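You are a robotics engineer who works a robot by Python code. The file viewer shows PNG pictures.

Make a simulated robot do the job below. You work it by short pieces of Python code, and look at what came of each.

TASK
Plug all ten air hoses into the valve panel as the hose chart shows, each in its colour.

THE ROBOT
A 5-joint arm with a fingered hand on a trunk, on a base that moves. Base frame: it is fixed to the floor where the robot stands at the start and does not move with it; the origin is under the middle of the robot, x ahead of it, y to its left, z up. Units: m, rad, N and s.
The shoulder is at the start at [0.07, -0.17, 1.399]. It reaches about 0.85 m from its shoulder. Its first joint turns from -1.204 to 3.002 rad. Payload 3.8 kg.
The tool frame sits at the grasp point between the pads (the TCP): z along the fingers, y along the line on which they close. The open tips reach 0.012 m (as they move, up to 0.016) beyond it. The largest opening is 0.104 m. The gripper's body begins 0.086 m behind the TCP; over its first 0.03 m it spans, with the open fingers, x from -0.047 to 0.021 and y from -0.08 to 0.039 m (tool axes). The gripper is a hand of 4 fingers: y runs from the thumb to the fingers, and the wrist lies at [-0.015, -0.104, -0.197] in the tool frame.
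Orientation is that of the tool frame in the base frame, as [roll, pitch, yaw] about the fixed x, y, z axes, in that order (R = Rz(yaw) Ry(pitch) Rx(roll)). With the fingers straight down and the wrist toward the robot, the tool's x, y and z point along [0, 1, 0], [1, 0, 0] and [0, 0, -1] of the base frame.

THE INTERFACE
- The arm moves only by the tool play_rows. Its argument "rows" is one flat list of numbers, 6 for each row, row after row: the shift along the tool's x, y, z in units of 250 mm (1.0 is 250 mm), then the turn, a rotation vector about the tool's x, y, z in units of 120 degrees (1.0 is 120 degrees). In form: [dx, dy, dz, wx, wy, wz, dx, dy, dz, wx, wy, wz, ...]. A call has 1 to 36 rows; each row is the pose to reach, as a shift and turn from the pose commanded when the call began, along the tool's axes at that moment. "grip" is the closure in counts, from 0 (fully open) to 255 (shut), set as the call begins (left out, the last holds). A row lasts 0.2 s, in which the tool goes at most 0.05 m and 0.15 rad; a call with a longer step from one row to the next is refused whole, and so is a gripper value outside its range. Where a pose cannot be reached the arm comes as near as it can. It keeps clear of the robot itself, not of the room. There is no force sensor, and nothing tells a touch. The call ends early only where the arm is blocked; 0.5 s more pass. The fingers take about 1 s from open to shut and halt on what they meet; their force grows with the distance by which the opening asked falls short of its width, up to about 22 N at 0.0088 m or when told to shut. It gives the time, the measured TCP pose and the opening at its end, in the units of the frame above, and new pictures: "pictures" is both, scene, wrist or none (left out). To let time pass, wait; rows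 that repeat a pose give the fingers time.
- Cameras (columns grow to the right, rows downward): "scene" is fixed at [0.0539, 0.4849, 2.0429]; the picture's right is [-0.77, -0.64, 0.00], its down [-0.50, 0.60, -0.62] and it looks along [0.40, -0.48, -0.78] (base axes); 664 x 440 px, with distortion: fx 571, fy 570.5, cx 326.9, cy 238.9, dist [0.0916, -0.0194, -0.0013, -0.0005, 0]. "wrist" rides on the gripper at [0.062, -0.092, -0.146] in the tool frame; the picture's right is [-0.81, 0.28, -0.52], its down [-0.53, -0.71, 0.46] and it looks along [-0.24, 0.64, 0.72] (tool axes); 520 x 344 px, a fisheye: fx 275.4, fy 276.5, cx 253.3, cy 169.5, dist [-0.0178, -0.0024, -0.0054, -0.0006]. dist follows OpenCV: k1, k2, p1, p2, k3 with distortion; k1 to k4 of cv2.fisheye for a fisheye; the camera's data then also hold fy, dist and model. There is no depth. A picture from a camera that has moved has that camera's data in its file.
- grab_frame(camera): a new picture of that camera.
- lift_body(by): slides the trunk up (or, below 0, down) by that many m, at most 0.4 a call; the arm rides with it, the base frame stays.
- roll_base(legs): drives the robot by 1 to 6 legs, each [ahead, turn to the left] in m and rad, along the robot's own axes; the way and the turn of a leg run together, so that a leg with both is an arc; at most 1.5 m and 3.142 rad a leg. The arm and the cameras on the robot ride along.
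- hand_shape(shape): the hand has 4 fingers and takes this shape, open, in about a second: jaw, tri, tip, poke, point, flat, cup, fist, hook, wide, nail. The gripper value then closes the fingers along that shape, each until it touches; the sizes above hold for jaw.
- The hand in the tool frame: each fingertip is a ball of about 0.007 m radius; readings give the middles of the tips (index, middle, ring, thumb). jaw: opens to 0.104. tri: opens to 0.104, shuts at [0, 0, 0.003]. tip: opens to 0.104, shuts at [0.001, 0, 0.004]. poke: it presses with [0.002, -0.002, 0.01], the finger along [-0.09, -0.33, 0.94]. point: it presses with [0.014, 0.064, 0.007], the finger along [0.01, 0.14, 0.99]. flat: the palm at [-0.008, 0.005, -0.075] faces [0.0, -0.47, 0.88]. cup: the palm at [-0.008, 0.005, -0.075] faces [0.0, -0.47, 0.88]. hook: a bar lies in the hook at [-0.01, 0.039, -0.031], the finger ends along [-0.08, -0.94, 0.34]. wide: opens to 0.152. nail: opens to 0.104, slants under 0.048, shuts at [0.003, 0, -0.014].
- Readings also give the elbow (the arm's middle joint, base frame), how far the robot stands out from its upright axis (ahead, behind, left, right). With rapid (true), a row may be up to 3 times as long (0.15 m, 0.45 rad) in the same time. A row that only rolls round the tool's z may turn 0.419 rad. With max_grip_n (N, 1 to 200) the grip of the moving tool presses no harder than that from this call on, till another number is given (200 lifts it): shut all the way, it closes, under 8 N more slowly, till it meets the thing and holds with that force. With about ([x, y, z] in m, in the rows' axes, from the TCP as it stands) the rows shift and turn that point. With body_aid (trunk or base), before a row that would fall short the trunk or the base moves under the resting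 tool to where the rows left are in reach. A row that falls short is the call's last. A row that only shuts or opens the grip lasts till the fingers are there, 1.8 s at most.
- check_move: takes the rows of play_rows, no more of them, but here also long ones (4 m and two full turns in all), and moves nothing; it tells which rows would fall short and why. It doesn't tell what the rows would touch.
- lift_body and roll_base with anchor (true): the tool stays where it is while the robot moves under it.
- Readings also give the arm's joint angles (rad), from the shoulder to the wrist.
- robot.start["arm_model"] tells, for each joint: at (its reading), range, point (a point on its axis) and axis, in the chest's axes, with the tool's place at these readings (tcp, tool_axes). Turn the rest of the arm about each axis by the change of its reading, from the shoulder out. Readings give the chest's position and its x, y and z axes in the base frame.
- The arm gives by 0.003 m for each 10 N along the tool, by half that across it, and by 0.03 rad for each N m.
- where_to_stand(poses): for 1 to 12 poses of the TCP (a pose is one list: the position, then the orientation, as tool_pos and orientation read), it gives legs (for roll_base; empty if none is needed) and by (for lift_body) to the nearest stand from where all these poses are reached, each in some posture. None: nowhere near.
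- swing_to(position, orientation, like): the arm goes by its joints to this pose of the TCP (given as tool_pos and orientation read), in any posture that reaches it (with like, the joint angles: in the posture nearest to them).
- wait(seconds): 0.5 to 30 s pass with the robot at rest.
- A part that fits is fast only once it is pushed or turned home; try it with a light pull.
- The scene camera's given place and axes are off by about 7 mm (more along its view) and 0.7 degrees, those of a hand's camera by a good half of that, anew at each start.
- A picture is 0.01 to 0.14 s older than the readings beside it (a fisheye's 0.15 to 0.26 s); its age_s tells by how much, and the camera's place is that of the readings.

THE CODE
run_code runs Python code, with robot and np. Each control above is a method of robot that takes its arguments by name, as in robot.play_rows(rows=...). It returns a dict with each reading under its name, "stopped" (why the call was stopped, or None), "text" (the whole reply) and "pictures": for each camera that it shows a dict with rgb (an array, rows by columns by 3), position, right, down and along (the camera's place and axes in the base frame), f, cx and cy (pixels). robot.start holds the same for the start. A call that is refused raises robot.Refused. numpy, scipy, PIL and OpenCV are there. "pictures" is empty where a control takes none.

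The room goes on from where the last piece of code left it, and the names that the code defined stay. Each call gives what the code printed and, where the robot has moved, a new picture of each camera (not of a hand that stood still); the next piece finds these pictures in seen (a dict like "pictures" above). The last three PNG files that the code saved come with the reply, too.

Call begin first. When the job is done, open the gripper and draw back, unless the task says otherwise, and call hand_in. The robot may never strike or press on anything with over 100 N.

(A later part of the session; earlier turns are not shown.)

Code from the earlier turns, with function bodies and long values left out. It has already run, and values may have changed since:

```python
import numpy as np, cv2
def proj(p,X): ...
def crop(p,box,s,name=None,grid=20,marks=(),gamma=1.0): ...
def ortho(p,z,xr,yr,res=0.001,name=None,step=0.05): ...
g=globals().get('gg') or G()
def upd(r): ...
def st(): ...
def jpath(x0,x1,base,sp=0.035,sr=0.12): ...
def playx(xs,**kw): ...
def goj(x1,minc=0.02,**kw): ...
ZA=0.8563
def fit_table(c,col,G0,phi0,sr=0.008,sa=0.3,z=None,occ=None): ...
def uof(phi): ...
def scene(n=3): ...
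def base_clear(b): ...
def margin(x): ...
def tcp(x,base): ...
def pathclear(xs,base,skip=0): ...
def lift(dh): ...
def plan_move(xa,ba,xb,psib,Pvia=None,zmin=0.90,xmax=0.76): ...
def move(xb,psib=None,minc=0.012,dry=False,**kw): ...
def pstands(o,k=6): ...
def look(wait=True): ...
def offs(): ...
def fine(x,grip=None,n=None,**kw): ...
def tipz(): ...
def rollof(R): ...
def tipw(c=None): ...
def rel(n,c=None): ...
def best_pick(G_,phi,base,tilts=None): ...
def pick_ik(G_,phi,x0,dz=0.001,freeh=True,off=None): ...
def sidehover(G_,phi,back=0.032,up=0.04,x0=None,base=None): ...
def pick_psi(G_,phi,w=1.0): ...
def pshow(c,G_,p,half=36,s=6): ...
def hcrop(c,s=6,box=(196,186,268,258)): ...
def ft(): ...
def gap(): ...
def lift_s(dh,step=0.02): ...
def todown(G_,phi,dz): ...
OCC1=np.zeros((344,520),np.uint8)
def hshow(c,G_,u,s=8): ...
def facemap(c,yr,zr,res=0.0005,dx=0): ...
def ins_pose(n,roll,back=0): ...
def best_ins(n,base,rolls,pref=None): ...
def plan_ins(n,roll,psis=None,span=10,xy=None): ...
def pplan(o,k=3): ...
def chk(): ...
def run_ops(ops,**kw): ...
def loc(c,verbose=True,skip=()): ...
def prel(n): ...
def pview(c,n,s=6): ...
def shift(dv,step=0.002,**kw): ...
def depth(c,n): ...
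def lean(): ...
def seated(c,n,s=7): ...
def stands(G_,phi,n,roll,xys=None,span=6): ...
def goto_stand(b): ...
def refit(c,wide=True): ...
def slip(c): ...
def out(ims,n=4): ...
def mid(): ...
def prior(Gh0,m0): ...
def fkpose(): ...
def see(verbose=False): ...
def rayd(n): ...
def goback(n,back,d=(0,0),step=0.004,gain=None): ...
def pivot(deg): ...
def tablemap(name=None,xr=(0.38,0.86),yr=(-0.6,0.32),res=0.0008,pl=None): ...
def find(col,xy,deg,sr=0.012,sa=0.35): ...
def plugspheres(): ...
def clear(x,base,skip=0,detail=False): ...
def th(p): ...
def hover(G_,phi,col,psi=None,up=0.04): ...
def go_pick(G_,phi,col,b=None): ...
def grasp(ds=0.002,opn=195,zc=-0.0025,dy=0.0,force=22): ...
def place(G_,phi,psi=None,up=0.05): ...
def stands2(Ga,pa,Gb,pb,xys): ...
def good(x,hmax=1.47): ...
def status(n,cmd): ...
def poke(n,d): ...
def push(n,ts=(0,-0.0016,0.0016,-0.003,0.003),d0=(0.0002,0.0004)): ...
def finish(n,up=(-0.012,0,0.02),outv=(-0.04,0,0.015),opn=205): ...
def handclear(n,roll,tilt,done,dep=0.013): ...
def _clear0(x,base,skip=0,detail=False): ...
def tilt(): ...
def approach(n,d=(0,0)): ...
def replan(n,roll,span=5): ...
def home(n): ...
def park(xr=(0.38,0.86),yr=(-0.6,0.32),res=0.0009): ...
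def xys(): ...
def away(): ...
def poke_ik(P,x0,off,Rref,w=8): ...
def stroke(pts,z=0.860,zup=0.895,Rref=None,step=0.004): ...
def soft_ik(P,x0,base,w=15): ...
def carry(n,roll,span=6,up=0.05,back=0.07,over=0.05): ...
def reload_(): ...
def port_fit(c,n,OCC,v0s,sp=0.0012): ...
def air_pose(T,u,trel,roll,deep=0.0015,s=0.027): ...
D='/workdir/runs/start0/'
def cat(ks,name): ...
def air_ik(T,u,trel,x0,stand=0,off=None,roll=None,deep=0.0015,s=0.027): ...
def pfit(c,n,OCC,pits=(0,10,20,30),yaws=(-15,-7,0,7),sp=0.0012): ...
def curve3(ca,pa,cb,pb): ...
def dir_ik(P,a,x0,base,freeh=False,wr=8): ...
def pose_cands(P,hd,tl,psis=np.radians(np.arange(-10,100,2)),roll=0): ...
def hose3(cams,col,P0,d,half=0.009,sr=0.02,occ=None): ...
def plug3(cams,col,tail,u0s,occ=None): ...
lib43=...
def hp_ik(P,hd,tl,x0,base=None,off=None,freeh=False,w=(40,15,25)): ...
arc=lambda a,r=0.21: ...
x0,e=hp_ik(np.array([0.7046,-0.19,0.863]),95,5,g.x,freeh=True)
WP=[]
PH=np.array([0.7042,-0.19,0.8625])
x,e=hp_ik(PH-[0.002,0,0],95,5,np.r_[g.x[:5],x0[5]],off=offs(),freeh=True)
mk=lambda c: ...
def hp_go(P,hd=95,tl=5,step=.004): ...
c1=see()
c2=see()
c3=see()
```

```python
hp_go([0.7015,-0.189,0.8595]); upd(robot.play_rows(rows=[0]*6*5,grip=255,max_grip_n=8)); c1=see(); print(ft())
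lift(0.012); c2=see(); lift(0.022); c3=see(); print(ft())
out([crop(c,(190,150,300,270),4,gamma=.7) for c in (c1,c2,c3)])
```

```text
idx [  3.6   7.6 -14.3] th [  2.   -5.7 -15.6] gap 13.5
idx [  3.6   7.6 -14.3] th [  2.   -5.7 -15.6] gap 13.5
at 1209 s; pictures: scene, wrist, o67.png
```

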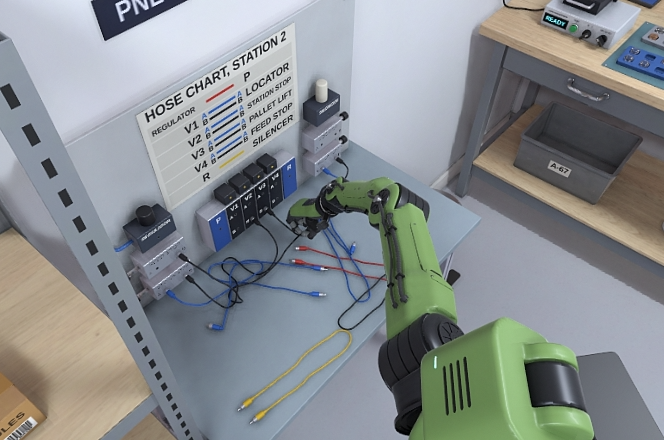

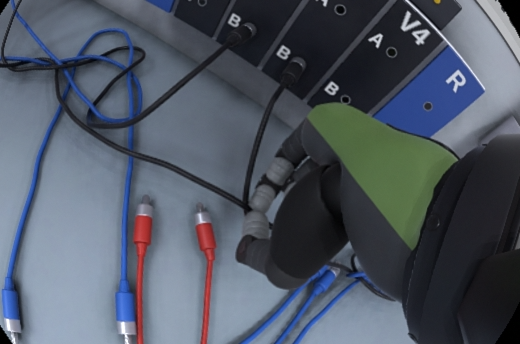

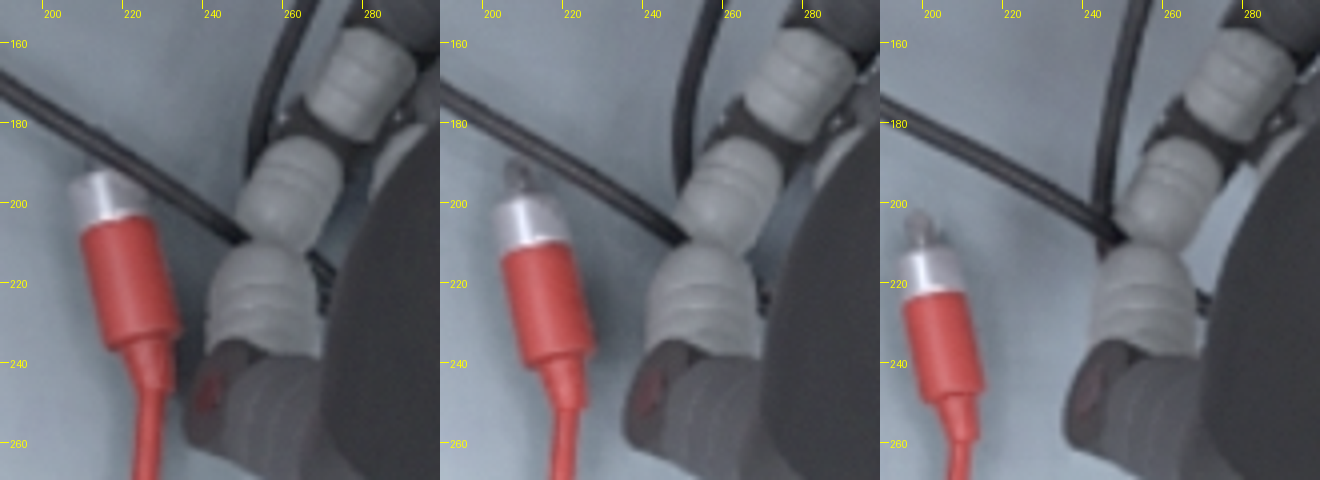

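```python
def hchk():
    print('gap %.1f'%(gap()*1000),tcp(g.x,g.base).round(3))
    if gap()<0.0115: raise Exception('hose lost')
g.sp,g.sr=0.015,0.07
lift(0.05); hchk()
def wp_go(x,zmin=0.915):
    ops,cl,T_=plan_move(g.x,g.base,np.array(x),g.base[2],None,zmin=zmin); print(''.join(o[0] for o in ops),round(cl,3),T_.min(0).round(3),T_.max(0).round(3))
    if cl<0.01 or T_[:,2].min()<zmin-0.01: raise Exception('bad')
    run_ops(ops); hchk()
x=hp_ik(np.r_[arc(12),0.945],90,5,g.x,freeh=True,w=(20,5,8))[0]; wp_go(x)
wp_go(WP[0]); S1=scene()
wp_go(WP[1]); S2=scene()
out([crop(S,(200,190,380,340),3,gamma=.8) for S in (S1,S2)])
```

```text
gap 13.5 [ 0.701 -0.191  0.943]
la 0.046 [ 0.676 -0.191  0.945] [ 0.701 -0.185  0.983]
gap 13.5 [ 0.676 -0.185  0.944]
la 0.072 [ 0.631 -0.185  0.935] [ 0.676 -0.17   0.992]
gap 13.5 [ 0.632 -0.17   0.936]
alla 0.07 [ 0.559 -0.156  0.928] [ 0.616 -0.115  0.942]
gap 13.5 [ 0.559 -0.115  0.935]
at 1220 s; pictures: scene, wrist, o68.png
```

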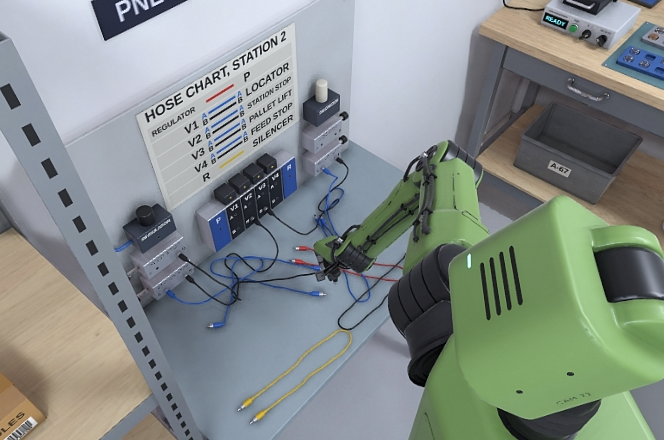

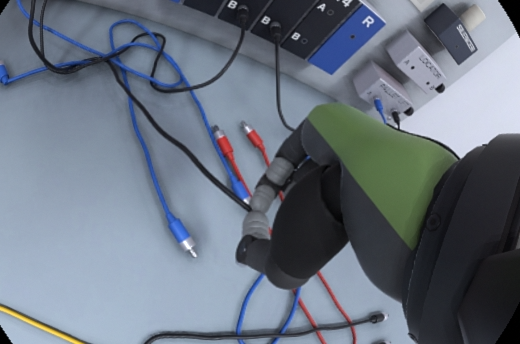

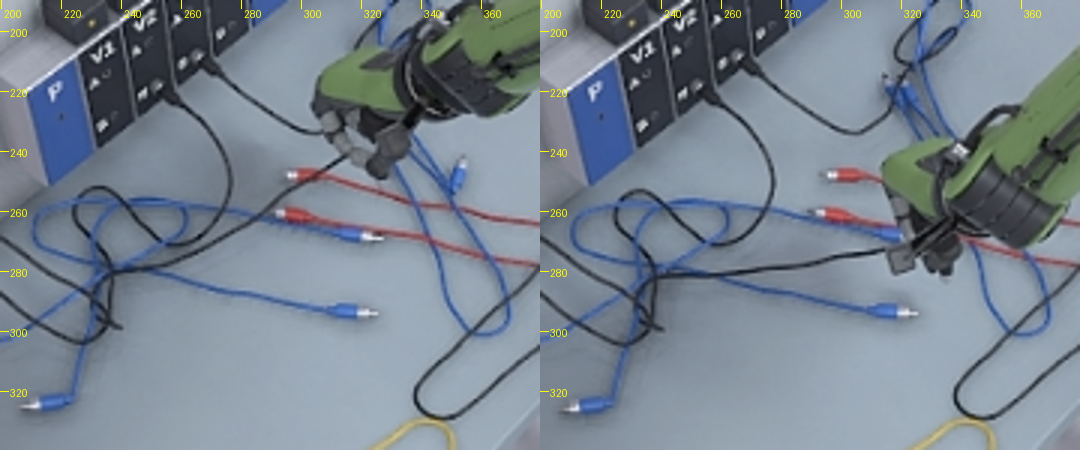

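```python
wp_go(WP[2]); x=g.x.copy()
for tl in (5,15):
  for P,hd in (([0.52,0.06,0.93],30),([0.52,0.115,0.90],15),([0.535,0.05,0.862],15)):
    x,e=hp_ik(np.array(P),hd,tl,x,freeh=True,w=(20,5,8)); print(tl,P,x.round(2),e,round(clear(x,g.base,4),3))
```

```text
al 0.077 [ 0.517 -0.088  0.934] [ 0.545 -0.034  0.945]
gap 12.8 [ 0.518 -0.033  0.936]
5 [0.52, 0.06, 0.93] [-0.45  0.65  1.78 -1.55  2.17  1.47] [ 0.   0.  -0.2  0. ] 0.118
5 [0.52, 0.115, 0.9] [-0.24  0.57  1.85 -1.93  2.24  1.39] [0. 0. 0. 0.] 0.079
5 [0.535, 0.05, 0.862] [-0.29  0.57  1.5  -1.54  2.27  1.45] [ 0.  -0.  -0.1  0. ] 0.05
15 [0.52, 0.06, 0.93] [-0.6   0.78  1.99 -1.54  2.4   1.42] [ 0.   0.   0.3 -0. ] 0.113
15 [0.52, 0.115, 0.9] [-0.33  0.65  2.06 -1.98  2.39  1.34] [0.  0.3 0.7 0.4] 0.083
15 [0.535, 0.05, 0.862] [-0.44  0.67  1.78 -1.61  2.48  1.39] [ 0.  -0.  -0.1 -0. ] 0.045
at 1223 s; pictures: scene, wrist
```

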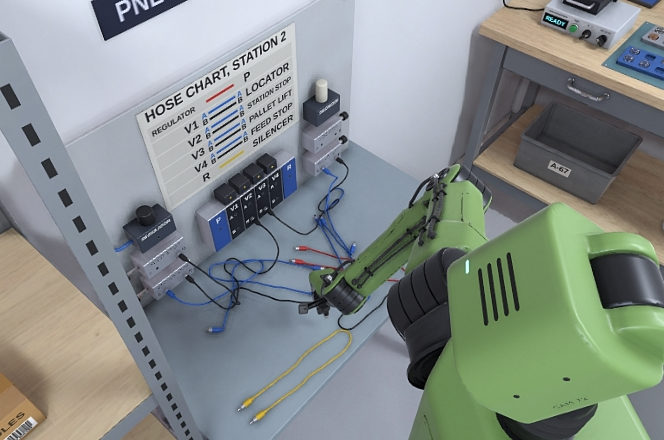

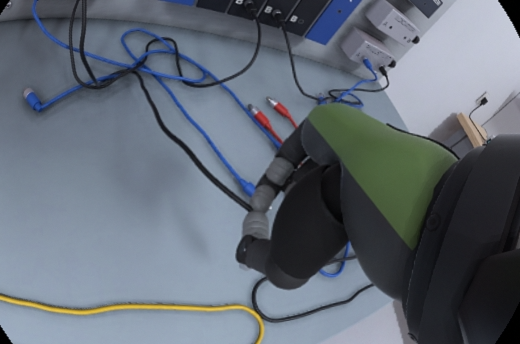

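```python
x=hp_ik(np.array([0.525,0.06,0.93]),30,8,g.x,freeh=True,w=(20,5,8))[0]; wp_go(x)
x=hp_ik(np.array([0.53,0.115,0.925]),18,8,g.x,freeh=True,w=(20,5,8))[0]; x[5]=max(x[5],1.43); x=hp_ik(np.array([0.53,0.115,0.925]),18,8,x,w=(20,5,8))[0]; wp_go(x,0.905); look()
S1=scene(); xs=[]; x=g.x
for t in np.linspace(0,1,21)[1:]:
    tt=max(0,(t-0.3)/0.7); z=0.925-0.028*min(1,t/0.3)-0.036*min(1,tt*1.3)
    x,e=hp_ik(np.array([0.53+0.02*tt,0.115-0.065*tt,z]),15,8,x,off=offs(),w=(20,5,8)) if not xs else hp_ik(np.array([0.53+0.02*tt,0.115-0.065*tt,z]),15,8,x,off=of_,w=(20,5,8)); xs.append(x); of_=offs()
print(e,pathclear(xs,g.base,4)); playx(xs); hchk(); S2=scene()
upd(robot.play_rows(rows=[0]*6*2,grip=215)); goj(soft_ik(tcp(g.x,g.base)+[0,0,0.05],g.x,g.base),0.0); goj(soft_ik(tcp(g.x,g.base)+[-0.06,-0.03,0.02],g.x,g.base),0.0); c=look()
out([crop(S,(230,270,350,370),4,gamma=.8) for S in (S1,S2)]+[ortho(c,ZA,(0.45,0.62),(-0.02,0.15),0.0004,step=0.02)])
```

```text
al 0.073 [ 0.524 -0.015  0.93 ] [0.528 0.06  0.944]
gap 12.8 [0.525 0.06  0.929]
al 0.068 [0.528 0.076 0.925] [0.53  0.115 0.953]
gap 12.8 [0.529 0.115 0.925]
[ 0.  -0.1 -0.5  0.1] 0.0465194753238252
gap 12.8 [0.551 0.049 0.86 ]
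at 1238 s; pictures: scene, wrist, o69.png
```

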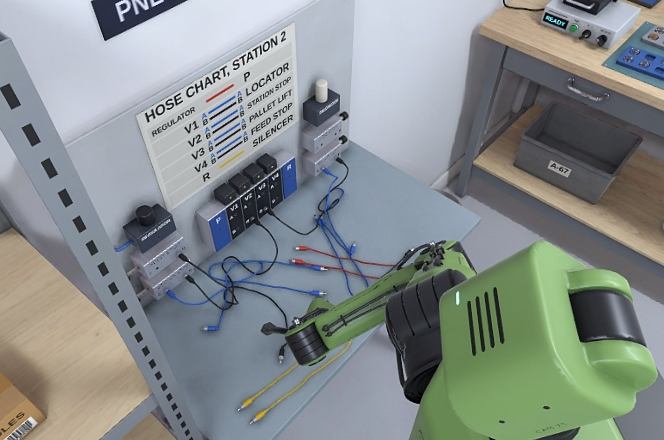

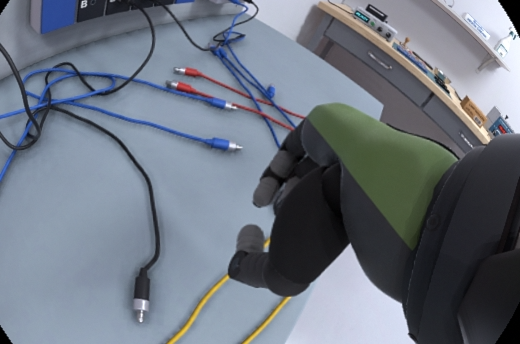

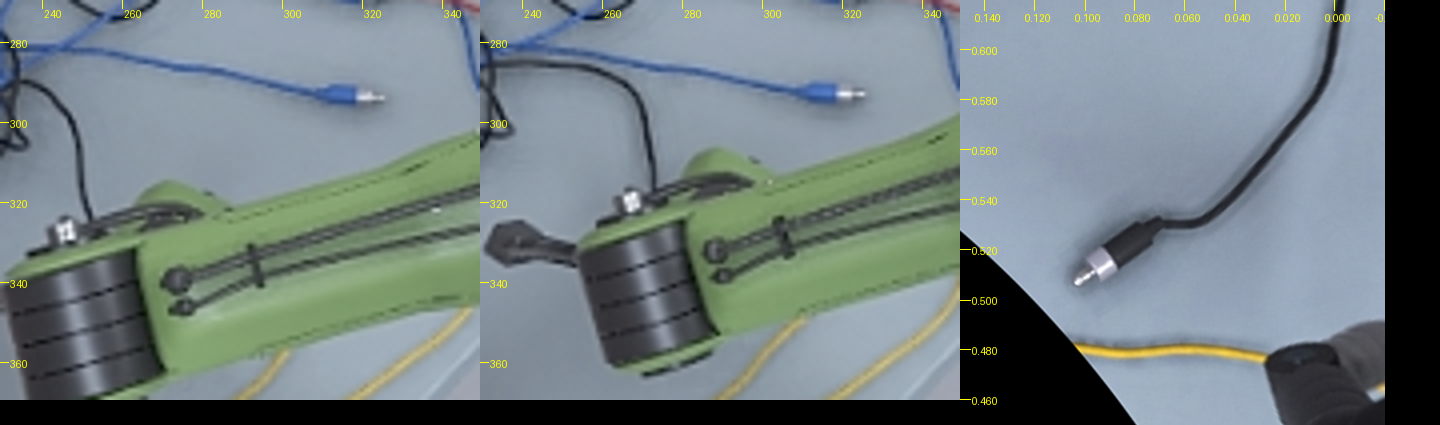

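```python
G1,p1=fit_table(c,'black',(0.522,0.083),np.radians(125),sr=0.006); pk=(G1,p1,'black'); print(G1,np.degrees(p1))
g.tilt=20; o=stands(*pk[:2],'V4B',12,xys(),span=6); pstands(o)
```

```text
[0.5221 0.0834 0.8563] 122.63430881197836
2.2 [ 0.09 -0.45  1.31] 1.22 [ 0.39  0.21  1.27 -0.97  0.85  1.34] [ 0.57  0.6   0.88 -1.73  2.56  1.38] 12
3.14 [ 0.09 -0.15  1.31] 0.74 [-0.77  1.13  2.21 -0.87  1.9   1.27] [ 0.31  0.55  1.24 -1.63  2.29  1.42] 12
3.18 [ 0.   -0.3   0.65] 0.92 [ 0.6  -0.22  1.52 -1.42  0.26  1.16] [ 0.76  0.61  0.94 -1.74  2.23  1.28] 18
3.19 [ 0.05 -0.3   1.7 ] 1.0 [-0.73  1.09  1.72 -0.66  2.14  1.34] [ 0.5   0.59  0.92 -1.6   2.4   1.4 ] 12
3.27 [ 0.09 -0.07  1.13] 0.61 [-0.81  1.11  2.24 -0.78  1.76  1.27] [ 0.34  0.56  1.28 -1.63  2.16  1.4 ] 12
3.27 [ 0.05 -0.22  1.53] 0.87 [-0.62  0.88  1.73 -0.61  1.78  1.38] [ 0.46  0.59  1.07 -1.64  2.31  1.39] 12
at 1238 s; pictures: none, as the robot has not moved
```

```python
ims=[go_pick(*pk,o[1][1])]; st(); ims+=grasp(ds=0.002,opn=195); out(ims)
```

```text
legs [[0.0, 0.11], [-0.47, 0.0], [0.0, -0.8], [0.35, 0.0], [0.0, 1.13]]
move atlatl clear 0.081 box [ 0.54 -0.01  0.98] [0.56 0.06 1.06]
plug [0.5228 0.082  0.8563] 122.7 moved [ 0.7 -1.4  0. ]
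p [0.5394 0.0522 0.8826] rpy [-177.1  -13.7  118.8] x [-0.935   1.388   2.222  -0.92    2.162   1.3151] base [ 0.083  -0.1466  1.294 ] w 0.0264
refit [0.7 0.7 0. ] 3.1
down [ 0.  -0.   0.  -0.1 -0.5  0. ] [0.8586, 0.8597]
down2 [0.8584, 0.8597]
shut idx [  4.7   9.4 -14.4] th [  4.1 -11.5 -16. ] gap 21.0 G [  4.9  -2.6 -12.5] tilt 20.7 yaw 3.8 tip [29.2 -0.9 -3.3]
priors [  3.9  -3.7 -12. ] [  3.9  -3.3 -12. ]
up idx [  3.7   8.4 -14.3] th [  3.  -12.8 -15.2] gap 21.2 G [  4.3  -3.4 -12. ] tilt 28.4 yaw 3.9 tip [27.1 -1.6  0.3]
at 1270 s; pictures: scene, wrist, o70.png
```

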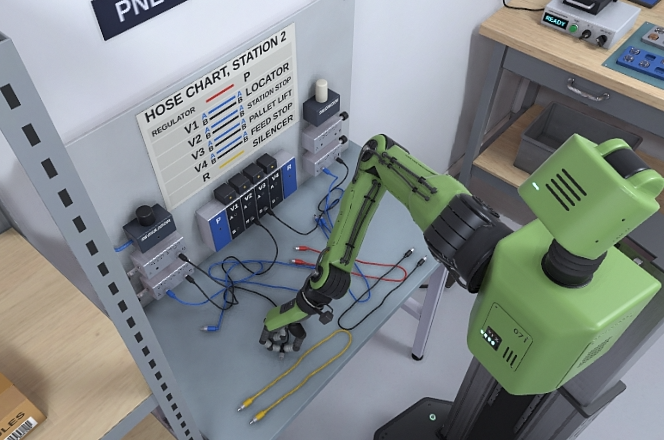

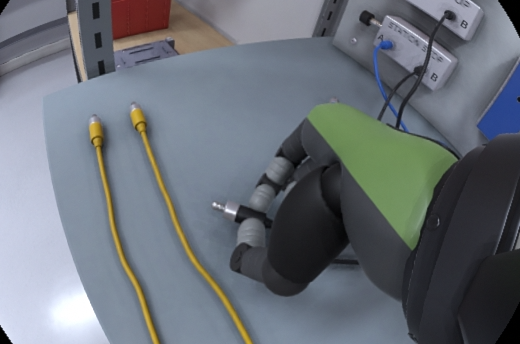

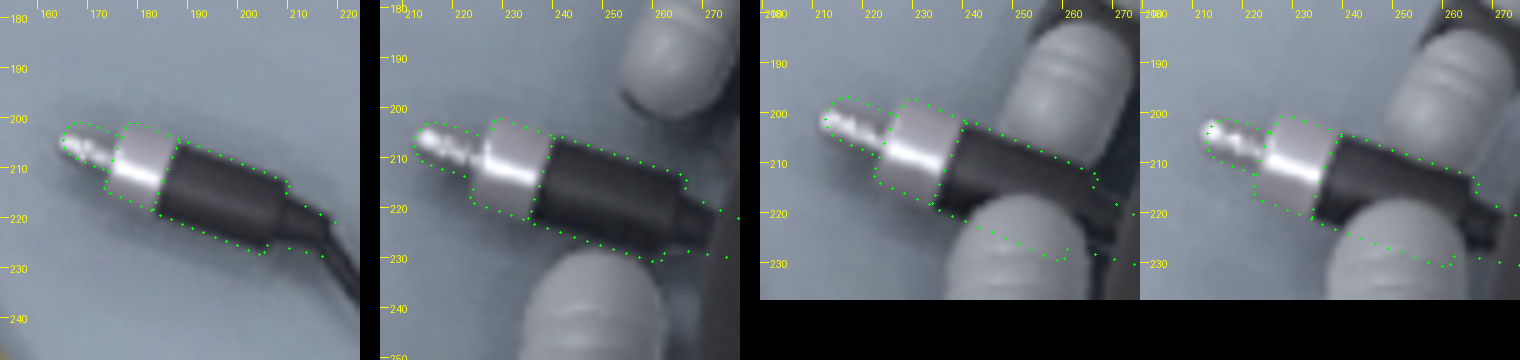

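```python
n='V4B'; ims=toport(n,12,span=5); out(ims)
```

```text
1.21 0.73 [ 0.3331  0.5334  1.1689 -1.5972  2.2492  1.4296] (11, 12.0, 12.4, 0.013)
move altaltlta clear 0.088 box [ 0.52 -0.21  0.95] [0.65 0.08 1.  ]
loc ['R', 'V2A', 'V3A', 'V4A', 'V4B'] shift [-1.2 -0.7 -0.4] res [0.1 0.  0.  0.1 0.1]
hand G [  4.6  -3.5 -11.6] tilt 21.6 yaw 0.7 tip [28.8 -3.1 -2. ]
tip mm [-48.4  -2.5  -3.6] axis deg [ 0.2 -5.5] idx [  3.7   8.4 -14.3] th [  3.6 -11.6 -14.7] gap 20.0
final roll 14.3 clear 0.012 err 0.00 elbow 1.20
loc ['R', 'V2A', 'V3A', 'V4A', 'V4B'] shift [-0.4 -0.5  0.3] res [0.1 0.  0.1 0.1 0.1]
hand G [  4.6  -3.5 -11.6] tilt 22.0 yaw 0.9 tip [28.7 -3.  -1.9]
tip mm [-27.6  -0.3   0.4] axis deg [-0.2 -0.8] idx [  3.7   8.4 -14.3] th [  3.6 -11.6 -14.7] gap 20.0
loc ['R', 'V3A', 'V4A', 'V4B'] shift [-0.3 -0.3  0.8] res [0.3 0.1 0.1 0.3]
hand G [  4.6  -3.5 -11.6] tilt 21.3 yaw 1.2 tip [28.8 -2.9 -2.2]
tip mm [-14.1  -0.2   0.6] axis deg [-0.6  0.6] idx [  3.7   8.4 -14.3] th [  3.6 -11.6 -14.7] gap 20.0
loc ['R', 'V3A', 'V4A'] shift [-0.2 -0.1 -0. ] res [0.  0.1 0.1]
tip mm [-3.9 -0.3 -0.4] axis deg [0.2 0.2] idx [  3.7   8.4 -14.3] th [  3.6 -11.6 -14.7] gap 20.0
at 1292 s; pictures: scene, wrist, o71.png
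```

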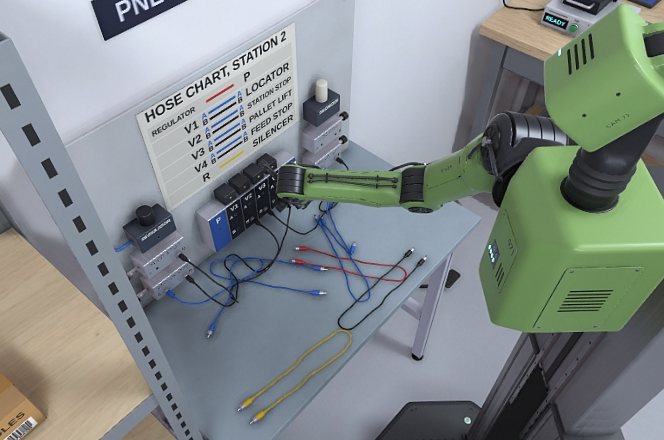

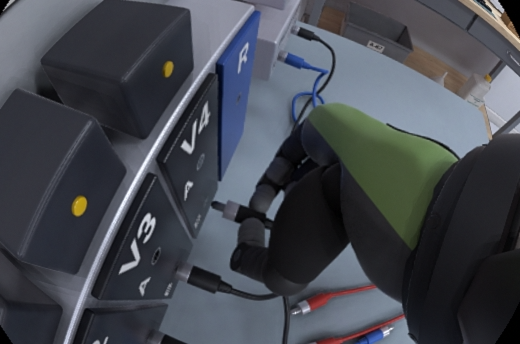

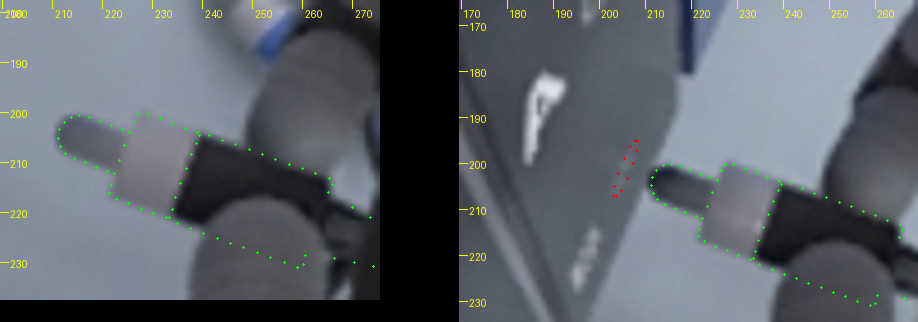

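```python
ims,ok=push(n)
if ok: ims+=finish(n)
out(ims)
```

```text
cmd 3.8 hand [2.4 0.4 0.4] slip 0.8 side 0.5 depth 1.6 lean 0.5 gap 19.1
cmd 6.8 hand [2.7 0.9 1.1] slip 1.0 side 0.5 depth 1.7 lean 1.1 gap 19.1
NOT ENTERED
not entered at 0
hand G [  5.2  -3.5 -11.2] tilt 18.6 yaw 1.4 tip [29.8 -2.9 -2.9]
cmd 3.8 hand [2.5 1.3 1.3] slip 1.0 side 1.0 depth 1.5 lean 0.4 gap 20.7
not entered at -0.0016
hand G [  5.   -3.5 -11.1] tilt 16.2 yaw 0.6 tip [30.  -3.2 -3.9]
cmd 3.8 hand [ 2.9  0.8 -0.8] slip 1.0 side 0.5 depth 1.9 lean 0.7 gap 20.2
cmd 6.8 hand [ 3.5 -0.8 -2.1] slip 1.5 side 0.5 depth 2.0 lean 1.1 gap 20.3
NOT ENTERED
not entered at 0.0016
hand G [  5.4  -3.5 -10.9] tilt 9.9 yaw 4.3 tip [30.9 -1.5 -6.5]
cmd 3.8 hand [3.1 1.2 3.7] slip 1.3 side 0.0 depth 1.8 lean 0.0 gap 18.8
cmd 6.8 hand [4.2 0.9 3. ] slip 1.5 side 0.5 depth 2.7 lean 0.9 gap 20.2
pivot roll 9.9 -> 13.8
cmd 6.8 hand [4.9 1.4 1.4] slip 2.0 side 1.0 depth 2.9 lean 0.2 gap 19.0
cmd 9.8 hand [5.9 1.  1.2] slip 2.5 side 0.5 depth 3.4 lean 0.9 gap 19.0
cmd 12.8 hand [7.1 0.6 1.5] slip 3.0 side 1.0 depth 4.1 lean 1.3 gap 20.5
cmd 14.8 hand [8.6 0.2 1.3] slip 3.8 side 1.5 depth 4.9 lean 1.9 gap 20.5
cmd 16.8 hand [11.   1.   2.8] slip 4.5 side 2.5 depth 6.5 lean 1.4 gap 19.9
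cmd 18.8 hand [13.6  0.9  2.1] slip 4.5 side 2.5 depth 9.1 lean 1.6 gap 20.1
cmd 20.8 hand [13.2  0.3  3.1] slip 4.5 side 2.5 depth 8.7 lean 2.3 gap 20.1
cmd 12.7 hand [12.2  1.2  2.5] slip 3.3 side 1.0 depth 9.0 lean 0.2 gap 20.7
V4B depth 9.4 mm
loc ['LOCA', 'R', 'V2A', 'V3A', 'V4A'] shift [-0.1 -0.3 -0.3] res [0.1 0.2 0.1 0.1 0.1]
V4B depth 9.4 mm
at 1333 s; pictures: scene, wrist, o72.png
```

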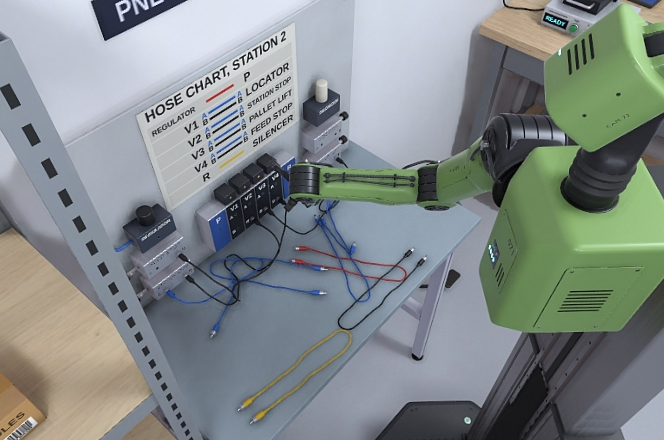

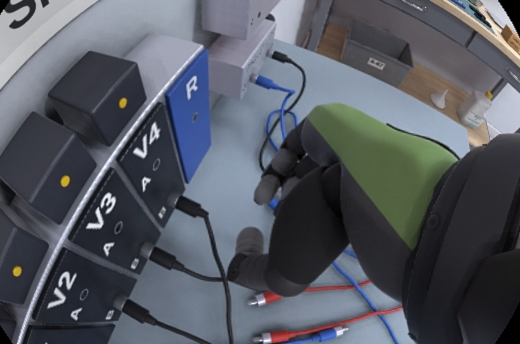

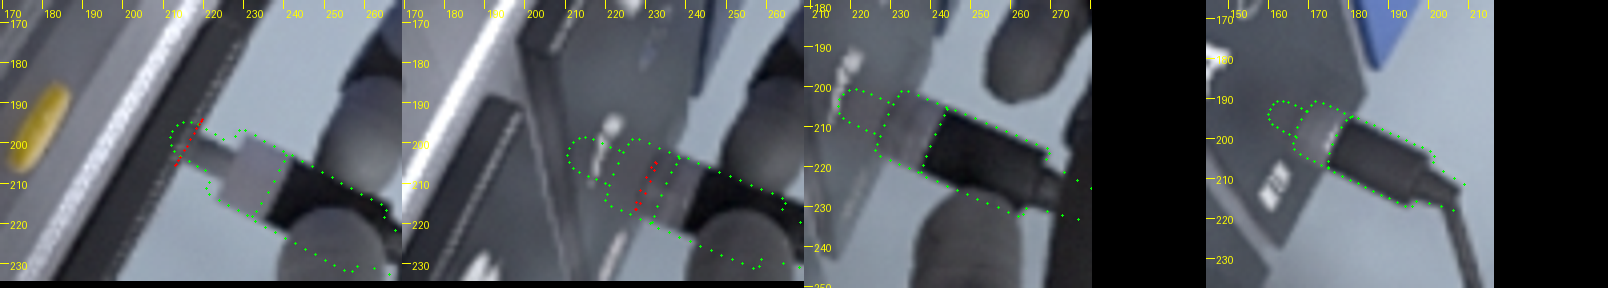

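```python
park(); pa=find('black',(0.465,-0.338),-92); pb=find('black',(0.425,-0.335),-92)
for hd in (-30,0):
    Gs=pa[0]-0.0175*uof(pa[1])+0.0175*uof(np.radians(hd))
    for n_,r_ in (('LOCB',-10),('V1B',-5)):
        print(hd,n_); pstands(stands(Gs,np.radians(hd),n_,r_,[tuple(g.base[:2])]+[(x,y) for x in (-0.04,0.02,0.08) for y in (-0.45,-0.35,-0.25,-0.15,-0.05)],span=5),3)
```

```text
black [ 0.4654 -0.3375] -93
black [ 0.4245 -0.3344] -90
-30 LOCB
2.58 [ 0.02 -0.05  0.57] 0.61 [-0.24  0.56  1.59 -1.8   2.79  1.4 ] [ 0.41  0.97  0.99 -1.48  1.84  1.33] -10
2.64 [ 0.08 -0.05  0.57] 0.57 [-0.42  0.55  1.77 -1.84  2.88  1.4 ] [ 0.17  0.89  1.14 -1.45  2.02  1.42] -10
3.35 [-0.04 -0.15  0.74] 0.83 [-0.07  0.51  1.38 -1.83  2.85  1.42] [ 0.5   1.05  0.82 -1.52  1.87  1.3 ] -10
-30 V1B
2.93 [ 0.02 -0.05  0.57] 1.05 [-0.24  0.56  1.59 -1.8   2.79  1.4 ] [ 0.38  0.84  1.03 -1.79  2.26  1.32] -5
3.03 [ 0.08 -0.05  0.57] 1.05 [-0.42  0.55  1.77 -1.84  2.88  1.4 ] [ 0.2   0.73  1.11 -1.75  2.43  1.41] -5
3.18 [-0.04 -0.05  0.61] 1.13 [-0.08  0.57  1.28 -1.66  2.74  1.42] [ 0.57  1.    0.8  -1.74  2.09  1.24] -5
0 LOCB
2.35 [ 0.08 -0.05  0.57] 0.57 [-0.73  0.81  2.19 -1.75  2.72  1.31] [ 0.17  0.89  1.14 -1.45  2.02  1.42] -10
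2.45 [ 0.02 -0.05  0.65] 0.61 [-0.6   0.74  1.85 -1.55  2.68  1.38] [ 0.41  0.97  0.99 -1.48  1.84  1.33] -10
2.45 [ 0.02 -0.15  0.83] 0.74 [-0.57  0.67  1.98 -1.79  2.78  1.36] [ 0.27  0.92  1.04 -1.54  2.05  1.39] -10
0 V1B
2.64 [ 0.02 -0.05  0.74] 1.05 [-0.64  0.71  1.74 -1.45  2.77  1.4 ] [ 0.38  0.84  1.03 -1.79  2.26  1.32] -5
2.76 [ 0.08 -0.05  0.57] 1.05 [-0.73  0.81  2.19 -1.75  2.72  1.31] [ 0.2   0.73  1.11 -1.75  2.43  1.41] -5
3.02 [ 0.02 -0.15  0.83] 1.22 [-0.57  0.67  1.98 -1.79  2.78  1.36] [ 0.45  0.85  0.86 -1.79  2.33  1.33] -5
at 1337 s; pictures: scene, wrist, o73.png
```

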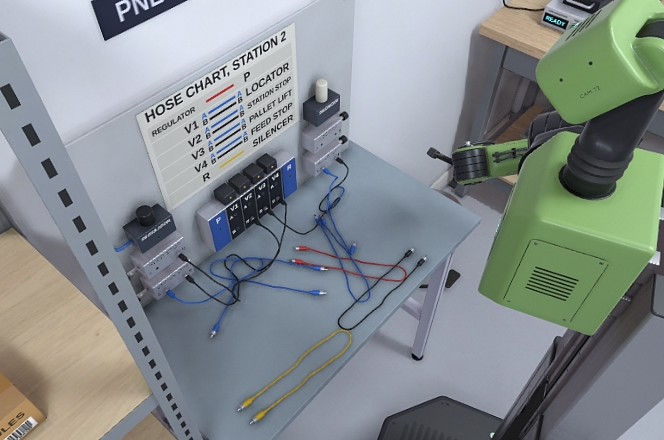

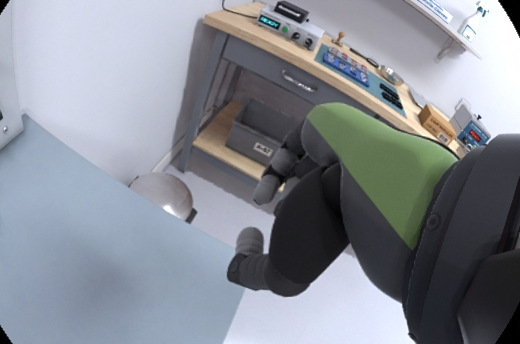

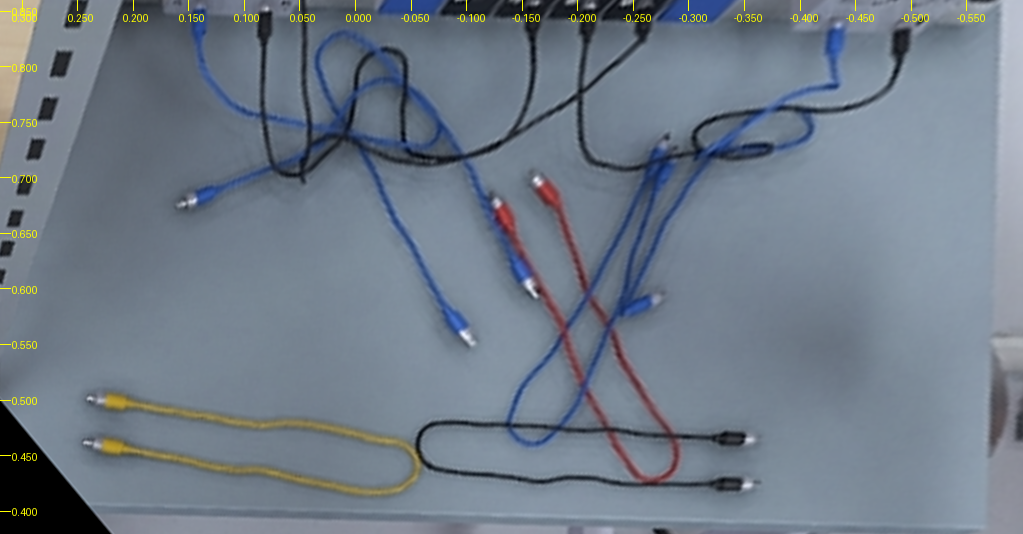

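```python
lib43+='''
def best_hp(P,hd,tl,base=None,hmin=1.15):
    base=g.base if base is None else base; best=None
    seeds=[g.x]+[np.array(s) for s in ([-0.6,0.8,1.8,-1.3,2.4,1.4],[0,0.5,1.5,-1.4,1.5,1.35],[-0.8,1.2,1.2,0.1,2.0,1.38],[-0.3,0.4,1.8,-0.7,1.0,1.42])]
    for s in seeds:
        x,e=hp_ik(np.array(P),hd,tl,s,base,freeh=True,w=(20,5,6))
        sc=np.abs(e*[5,1,.25,.2]).sum()+np.abs(x-g.x).sum()*0.7+max(0,.2-margin(x))*60+max(0,0.03-clear(x,base,4))*500+max(0,.6-x[2])*20
        if best is None or sc<best[0]: best=(sc,x,e)
    return best
def hover_at(P,hd,tl,psis=None):
    o=[]
    for psi in ([g.base[2]] if psis is None else psis):
        b=np.r_[g.base[:2],psi]
        if base_clear(b)<0.01: continue
        sc,x,e=best_hp(P,hd,tl,b); o.append((sc+3*abs(psi-g.base[2]),psi,x,e))
    _,psi,x,e=min(o,key=lambda a:a[0]); print('hover',round(psi,2),x.round(2),e); g.sp,g.sr=0.035,0.12; move(x,psi)
def poke_mode(): upd(robot.hand_shape(shape='poke')); upd(robot.play_rows(rows=[0]*6,grip=255,max_grip_n=200))
def nail_mode(): upd(robot.hand_shape(shape='nail')); upd(robot.play_rows(rows=[0]*6,grip=190))
def arcpts(C,r,a0,a1,n=6): return [tuple(np.array(C[:2])+r*uof(np.radians(a))[:2]) for a in np.linspace(a0,a1,n)]
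def up_by(dz,dx=0,dy=0): goj(soft_ik(tcp(g.x,g.base)+[dx,dy,dz],g.x,g.base),0.0)
def topv(c,xy,h=0.07,res=0.0004): return ortho(c,ZA,(xy[0]-h,xy[0]+h),(xy[1]-h,xy[1]+h),res,step=0.02)
'''
open(D+'lib43.py','w').write(lib43); exec(lib43)
goto_stand((0.05,-0.05,0.6)); hover_at((0.43,-0.345,0.93),15,12); c=look()
G1,p1=fit_table(c,'black',pa[0],pa[1],sr=0.006,occ=OCC1); print(G1,np.degrees(p1)); out([topv(c,(0.46,-0.33))])
```

```text
legs [[0.0, 0.01], [-0.26, 0.0], [0.0, 0.4], [0.27, 0.0], [0.0, -0.1]]
hover 0.6 [-0.93  0.89  2.07 -1.43  2.64  1.43] [ 0.  -0.   0.1 -0.1]
move al clear 0.073 box [ 0.43 -0.34  0.93] [ 0.48 -0.27  1.04]
[ 0.4661 -0.3378  0.8563] -91.98521315150445
at 1347 s; pictures: scene, wrist, o74.png
```

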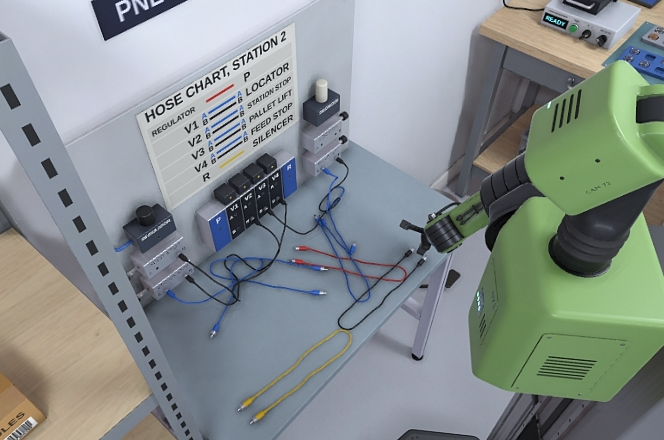

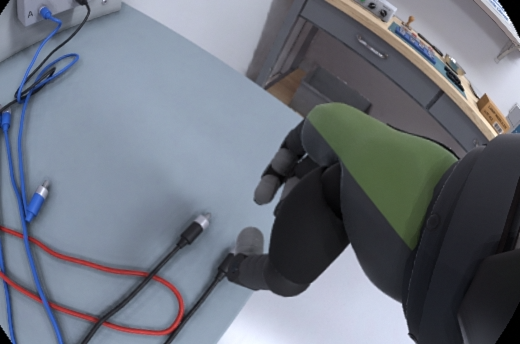

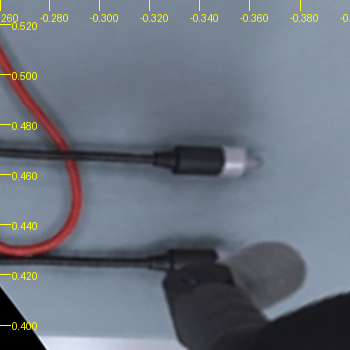

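```python
poke_mode()
C=G1-0.0175*uof(p1); pts=[(0.446,-0.351)]+[tuple(C[:2]+[0.008*t,0]+0.033*uof(np.radians(-112+95*t))[:2]) for t in np.linspace(0,1,7)]
stroke(pts,z=0.8585); up_by(0.02,-0.05,-0.01); nail_mode(); c=look(); out([topv(c,(0.48,-0.32))])
```

```text
stroke clear 0.061 lean 10..13
at 1365 s; pictures: scene, wrist, o75.png
```

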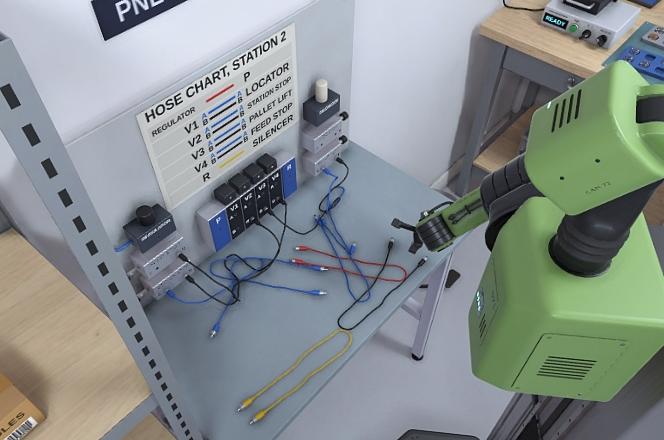

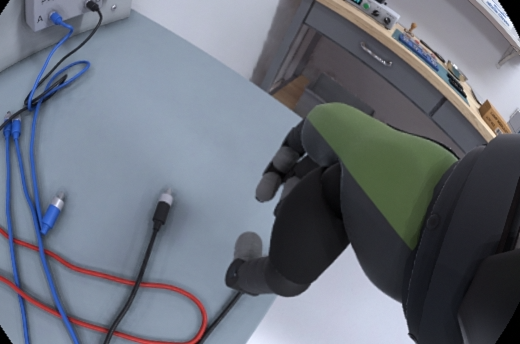

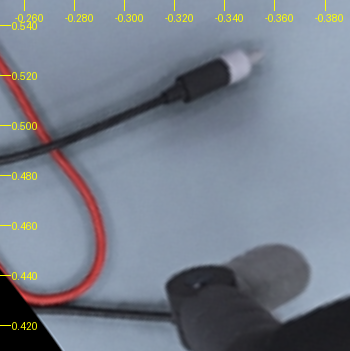

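```python
G1,p1=fit_table(c,'black',(0.518,-0.331),np.radians(-66),sr=0.006,occ=OCC1); print(G1,np.degrees(p1))
def pick_scan(G_,phi,tilts=(20,),xs_=(-0.1,-0.04,0.02,0.08),ys_=np.arange(-0.45,0.3,0.075),psis=np.radians(np.arange(-40,131,5)),k=5):
    o=[]
    for x in xs_:
        for y in ys_:
            for psi in psis:
                b=(x,y,psi)
                if base_clear(b)<0.015: continue
                for t in tilts:
                    v=best_pick(G_,phi,b,(t,))
                    if v: o.append((round(v[0],2),np.round(b,2),v[1].round(2),t))
    o.sort(key=lambda a:a[0]); print(len(o)); [print(' ',*a) for a in o[:k]]; return o
for hd in (-66,-50): o=pick_scan(G1,np.radians(hd),(20,12))
```

```text
[ 0.5173 -0.33    0.8563] -65.67399954562707
29
  1.35 [0.08 0.08 0.26] [ 0.17  0.51  1.12 -1.85  2.87  1.4 ] 20
  1.46 [0.08 0.15 0.17] [ 0.24  0.6   1.1  -1.86  2.71  1.36] 20
  1.64 [0.08 0.15 0.26] [ 0.29  0.58  0.72 -1.56  2.77  1.43] 20
  1.65 [ 0.02 -0.3   0.7 ] [ 0.42  0.23  0.8  -1.93 -2.91  1.44] 20
  1.67 [0.02 0.08 0.35] [ 0.35  0.56  0.8  -1.73  2.84  1.4 ] 20
56
  0.89 [0.08 0.08 0.35] [-0.01  0.55  1.16 -1.64  2.77  1.44] 20
  1.01 [0.08 0.15 0.26] [ 0.08  0.61  1.06 -1.58  2.63  1.42] 20
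  1.04 [0.02 0.08 0.35] [ 0.15  0.6   1.17 -1.78  2.67  1.38] 20
  1.25 [0.02 0.08 0.44] [ 0.18  0.58  0.82 -1.51  2.74  1.44] 20
  1.25 [0.08 0.15 0.17] [ 0.09  0.65  1.35 -1.82  2.55  1.34] 20
at 1365 s; pictures: none, as the robot has not moved
```

```python
pk=(G1,p1,'black')
for n_,r_ in (('V1B',-5),('LOCB',-10)):
    o=stands(G1,p1,n_,r_,[(x,y) for x in (0.03,0.06,0.09) for y in (0.04,0.08,0.12,0.16)],span=5); print(n_); pstands(o,4)
```

```text
V1B
2.86 [0.09 0.16 0.17] 0.7 [ 0.23  0.59  1.04 -1.78  2.72  1.38] [ 0.15  0.79  1.31 -1.68  2.18  1.36] -5
2.9 [0.09 0.12 0.22] 0.79 [ 0.19  0.55  1.05 -1.77  2.8   1.4 ] [ 0.11  0.77  1.23 -1.63  2.27  1.4 ] -5
2.98 [0.06 0.16 0.22] 0.7 [ 0.31  0.61  0.92 -1.74  2.7   1.37] [ 0.27  0.83  1.27 -1.72  2.08  1.32] -5
3.05 [0.06 0.12 0.26] 0.79 [ 0.27  0.57  0.9  -1.72  2.79  1.4 ] [ 0.22  0.8   1.18 -1.66  2.19  1.36] -5
LOCB
3.1 [0.09 0.08 0.26] 0.35 [ 0.15  0.51  1.09 -1.8   2.87  1.42] [ 0.52  0.96  1.12 -1.48  1.6   1.27] -10
3.14 [0.09 0.12 0.22] 0.35 [ 0.19  0.55  1.05 -1.77  2.8   1.4 ] [ 0.56  0.97  0.94 -1.32  1.56  1.29] -10
3.36 [0.06 0.04 0.31] 0.44 [ 0.19  0.5   1.15 -1.92  2.9   1.39] [ 0.52  0.98  1.1  -1.52  1.64  1.26] -10
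3.57 [0.06 0.08 0.31] 0.44 [ 0.24  0.52  0.91 -1.73  2.86  1.42] [ 0.54  0.99  0.91 -1.34  1.63  1.3 ] -10
at 1365 s; pictures: none, as the robot has not moved
```

```python
ims=[go_pick(*pk,(0.08,0.12,0.23))]; st(); ims+=grasp(ds=0.002,opn=195); out(ims)
```

```text
legs [[-0.12, 0.0], [0.0, 0.45], [0.27, 0.0], [0.0, -0.82]]
move tlatlatla clear 0.084 box [ 0.42 -0.3   0.96] [ 0.5  -0.23  1.08]
plug [ 0.5222 -0.3272  0.8563] -63.0 moved [4.9 2.8 0. ]
p [ 0.4997 -0.3042  0.8812] rpy [179.8 -19.7 -66.4] x [ 0.14    0.506   1.086  -1.787   2.862   1.4554] base [0.0842 0.12   0.238 ] w 0.0259
refit [ 0.8 -0.5  0. ] 2.7
down [-0.  -0.   0.   0.2  1.8 -0.1] [0.8569, 0.8596]
shut idx [  3.8   9.5 -14. ] th [  3.1 -12.1 -16.3] gap 21.7 G [  6.   -3.6 -12.1] tilt 18.3 yaw 3.1 tip [30.7 -2.2 -4. ]
priors [  6.1  -4.8 -11.8] [  6.1  -3.6 -12.1]
up idx [  3.8   7.3 -13.4] th [  3.2 -12.3 -16.3] gap 19.8 G [  5.7  -4.1 -11.8] tilt 20.4 yaw 2.1 tip [30.1 -3.1 -2.8]
at 1394 s; pictures: scene, wrist, o76.png
```

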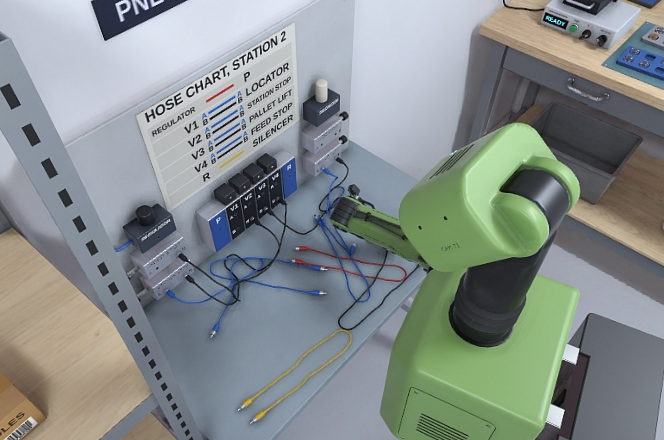

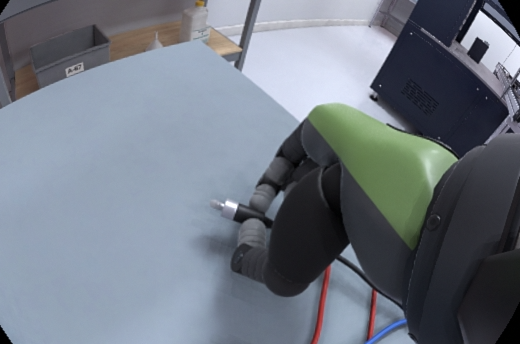

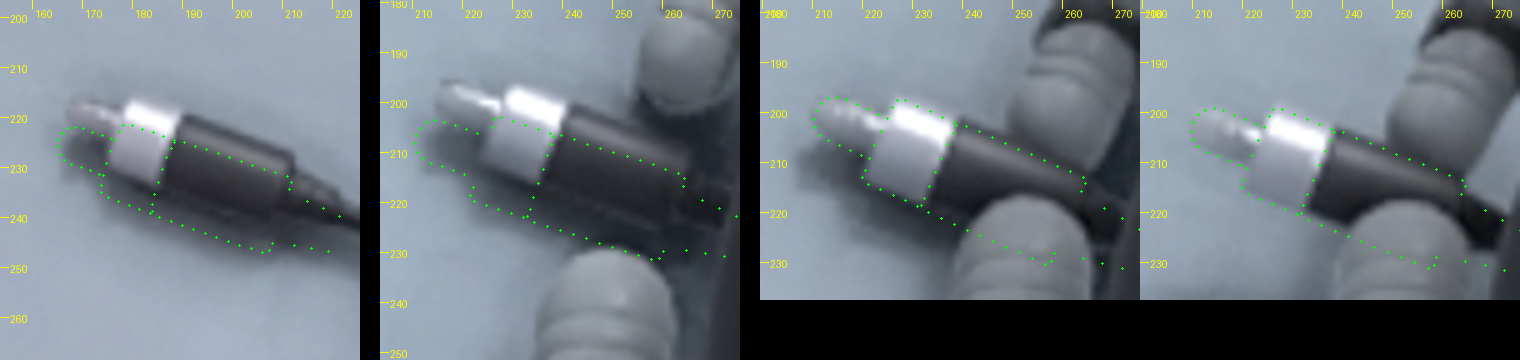

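```python
n='V1B'; ims=toport(n,-5,span=5); out(ims)
```

```text
1.43 0.77 [ 0.1417  0.7572  1.2385 -1.6714  2.2234  1.3955] (-8, -5.0, -4.1, 0.008)
move taltallat clear 0.090 box [ 0.56 -0.28  0.95] [ 0.65 -0.07  1.01]
loc ['P', 'V1A', 'V1B', 'V2A'] shift [ 0.4 -0.3  0.3] res [0.1 0.  0.1 0.1]
hand G [  7.   -4.3 -10.3] tilt 12.0 yaw 0.1 tip [32.5 -4.3 -4.9]
tip mm [-49.3  -0.1   0.2] axis deg [0.5 4. ] idx [  4.1   8.3 -13.6] th [  3.7 -12.4 -15.2] gap 20.8
final roll -5.2 clear 0.010 err 0.00 elbow 1.17
loc ['P'] shift [ 0.6 -0.1  0.2] res [0.]
hand G [  6.9  -4.3 -10.3] tilt 13.1 yaw 0.9 tip [32.2 -3.9 -4.4]
tip mm [-28.7  -0.4  -0.5] axis deg [-1. -1.] idx [  4.1   8.3 -13.6] th [  3.7 -12.4 -15.2] gap 20.8
loc: no ports
hand G [  6.9  -4.3 -10.3] tilt 12.3 yaw 0.7 tip [32.3 -4.  -4.8]
tip mm [-14.5  -0.2  -0.2] axis deg [0.1 0.9] idx [  4.1   8.3 -13.6] th [  3.7 -12.4 -15.2] gap 20.8
loc: no ports
tip mm [-3.6 -0.1  0.6] axis deg [ 0.1 -0.2] idx [  4.1   8.3 -13.6] th [  3.7 -12.4 -15.2] gap 20.8
at 1415 s; pictures: scene, wrist, o77.png
```

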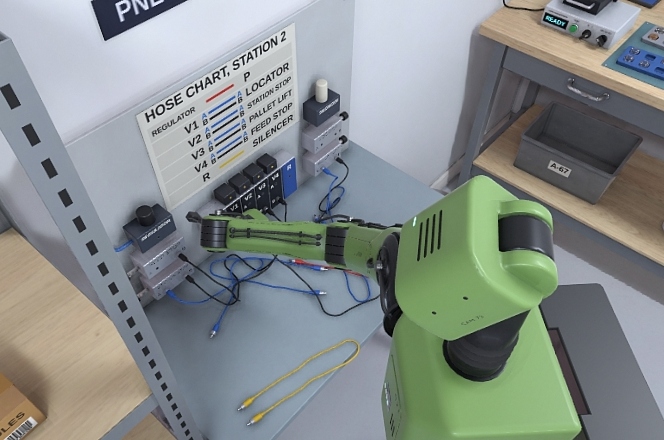

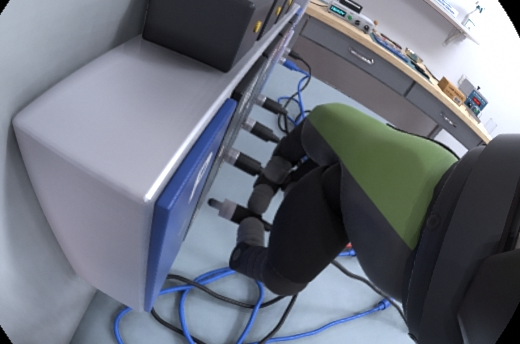

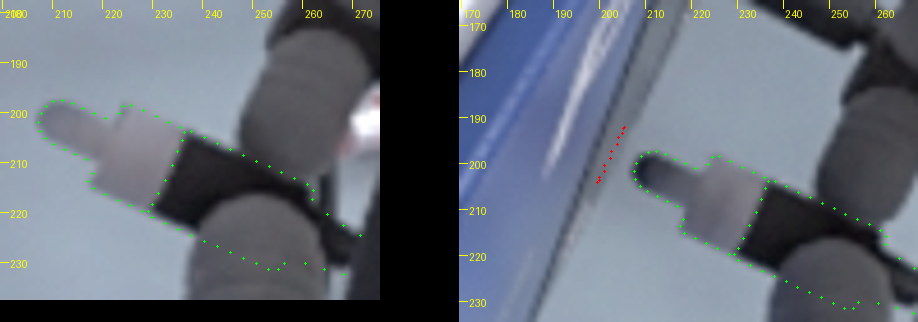

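```python
ims,ok=push(n,ts=(-0.0012,0.0004,-0.0028))
if ok: ims+=finish(n)
out(ims)
```

```text
cmd 3.8 hand [2.2 1.1 0.9] slip 1.5 side 0.5 depth 0.7 lean 0.7 gap 20.5
not entered at -0.0012
hand G [  6.2  -4.3 -10.5] tilt 12.0 yaw 2.1 tip [31.6 -3.3 -5.1]
cmd 3.8 hand [3.3 0.4 1.1] slip 2.3 side 0.0 depth 1.0 lean 0.2 gap 21.9
not entered at 0.0004
hand G [  6.   -4.4 -10.2] tilt 10.4 yaw 0.3 tip [31.5 -4.3 -5.6]
cmd 3.8 hand [3.4 3.9 3.1] est 0.2 side 0.0 depth 3.2 lean 0.2 gap 21.8
cmd 6.8 hand [3.9 2.9 2.3] est 1.0 side 0.0 depth 2.9 lean 0.9 gap 21.1
pivot roll -5.2 -> -3.1
cmd 6.8 hand [3.9 2.7 0.6] slip 1.5 side -1.0 depth 2.4 lean 0.9 gap 21.6
cmd 9.8 hand [4.9 2.5 2.4] slip 2.8 side -1.5 depth 2.2 lean 1.4 gap 21.6
cmd 12.8 hand [12.   3.   2.8] slip 6.5 side 3.0 depth 5.5 lean 0.2 gap 10.7
NO CLICK
at 1433 s; pictures: scene, wrist, o78.png
```

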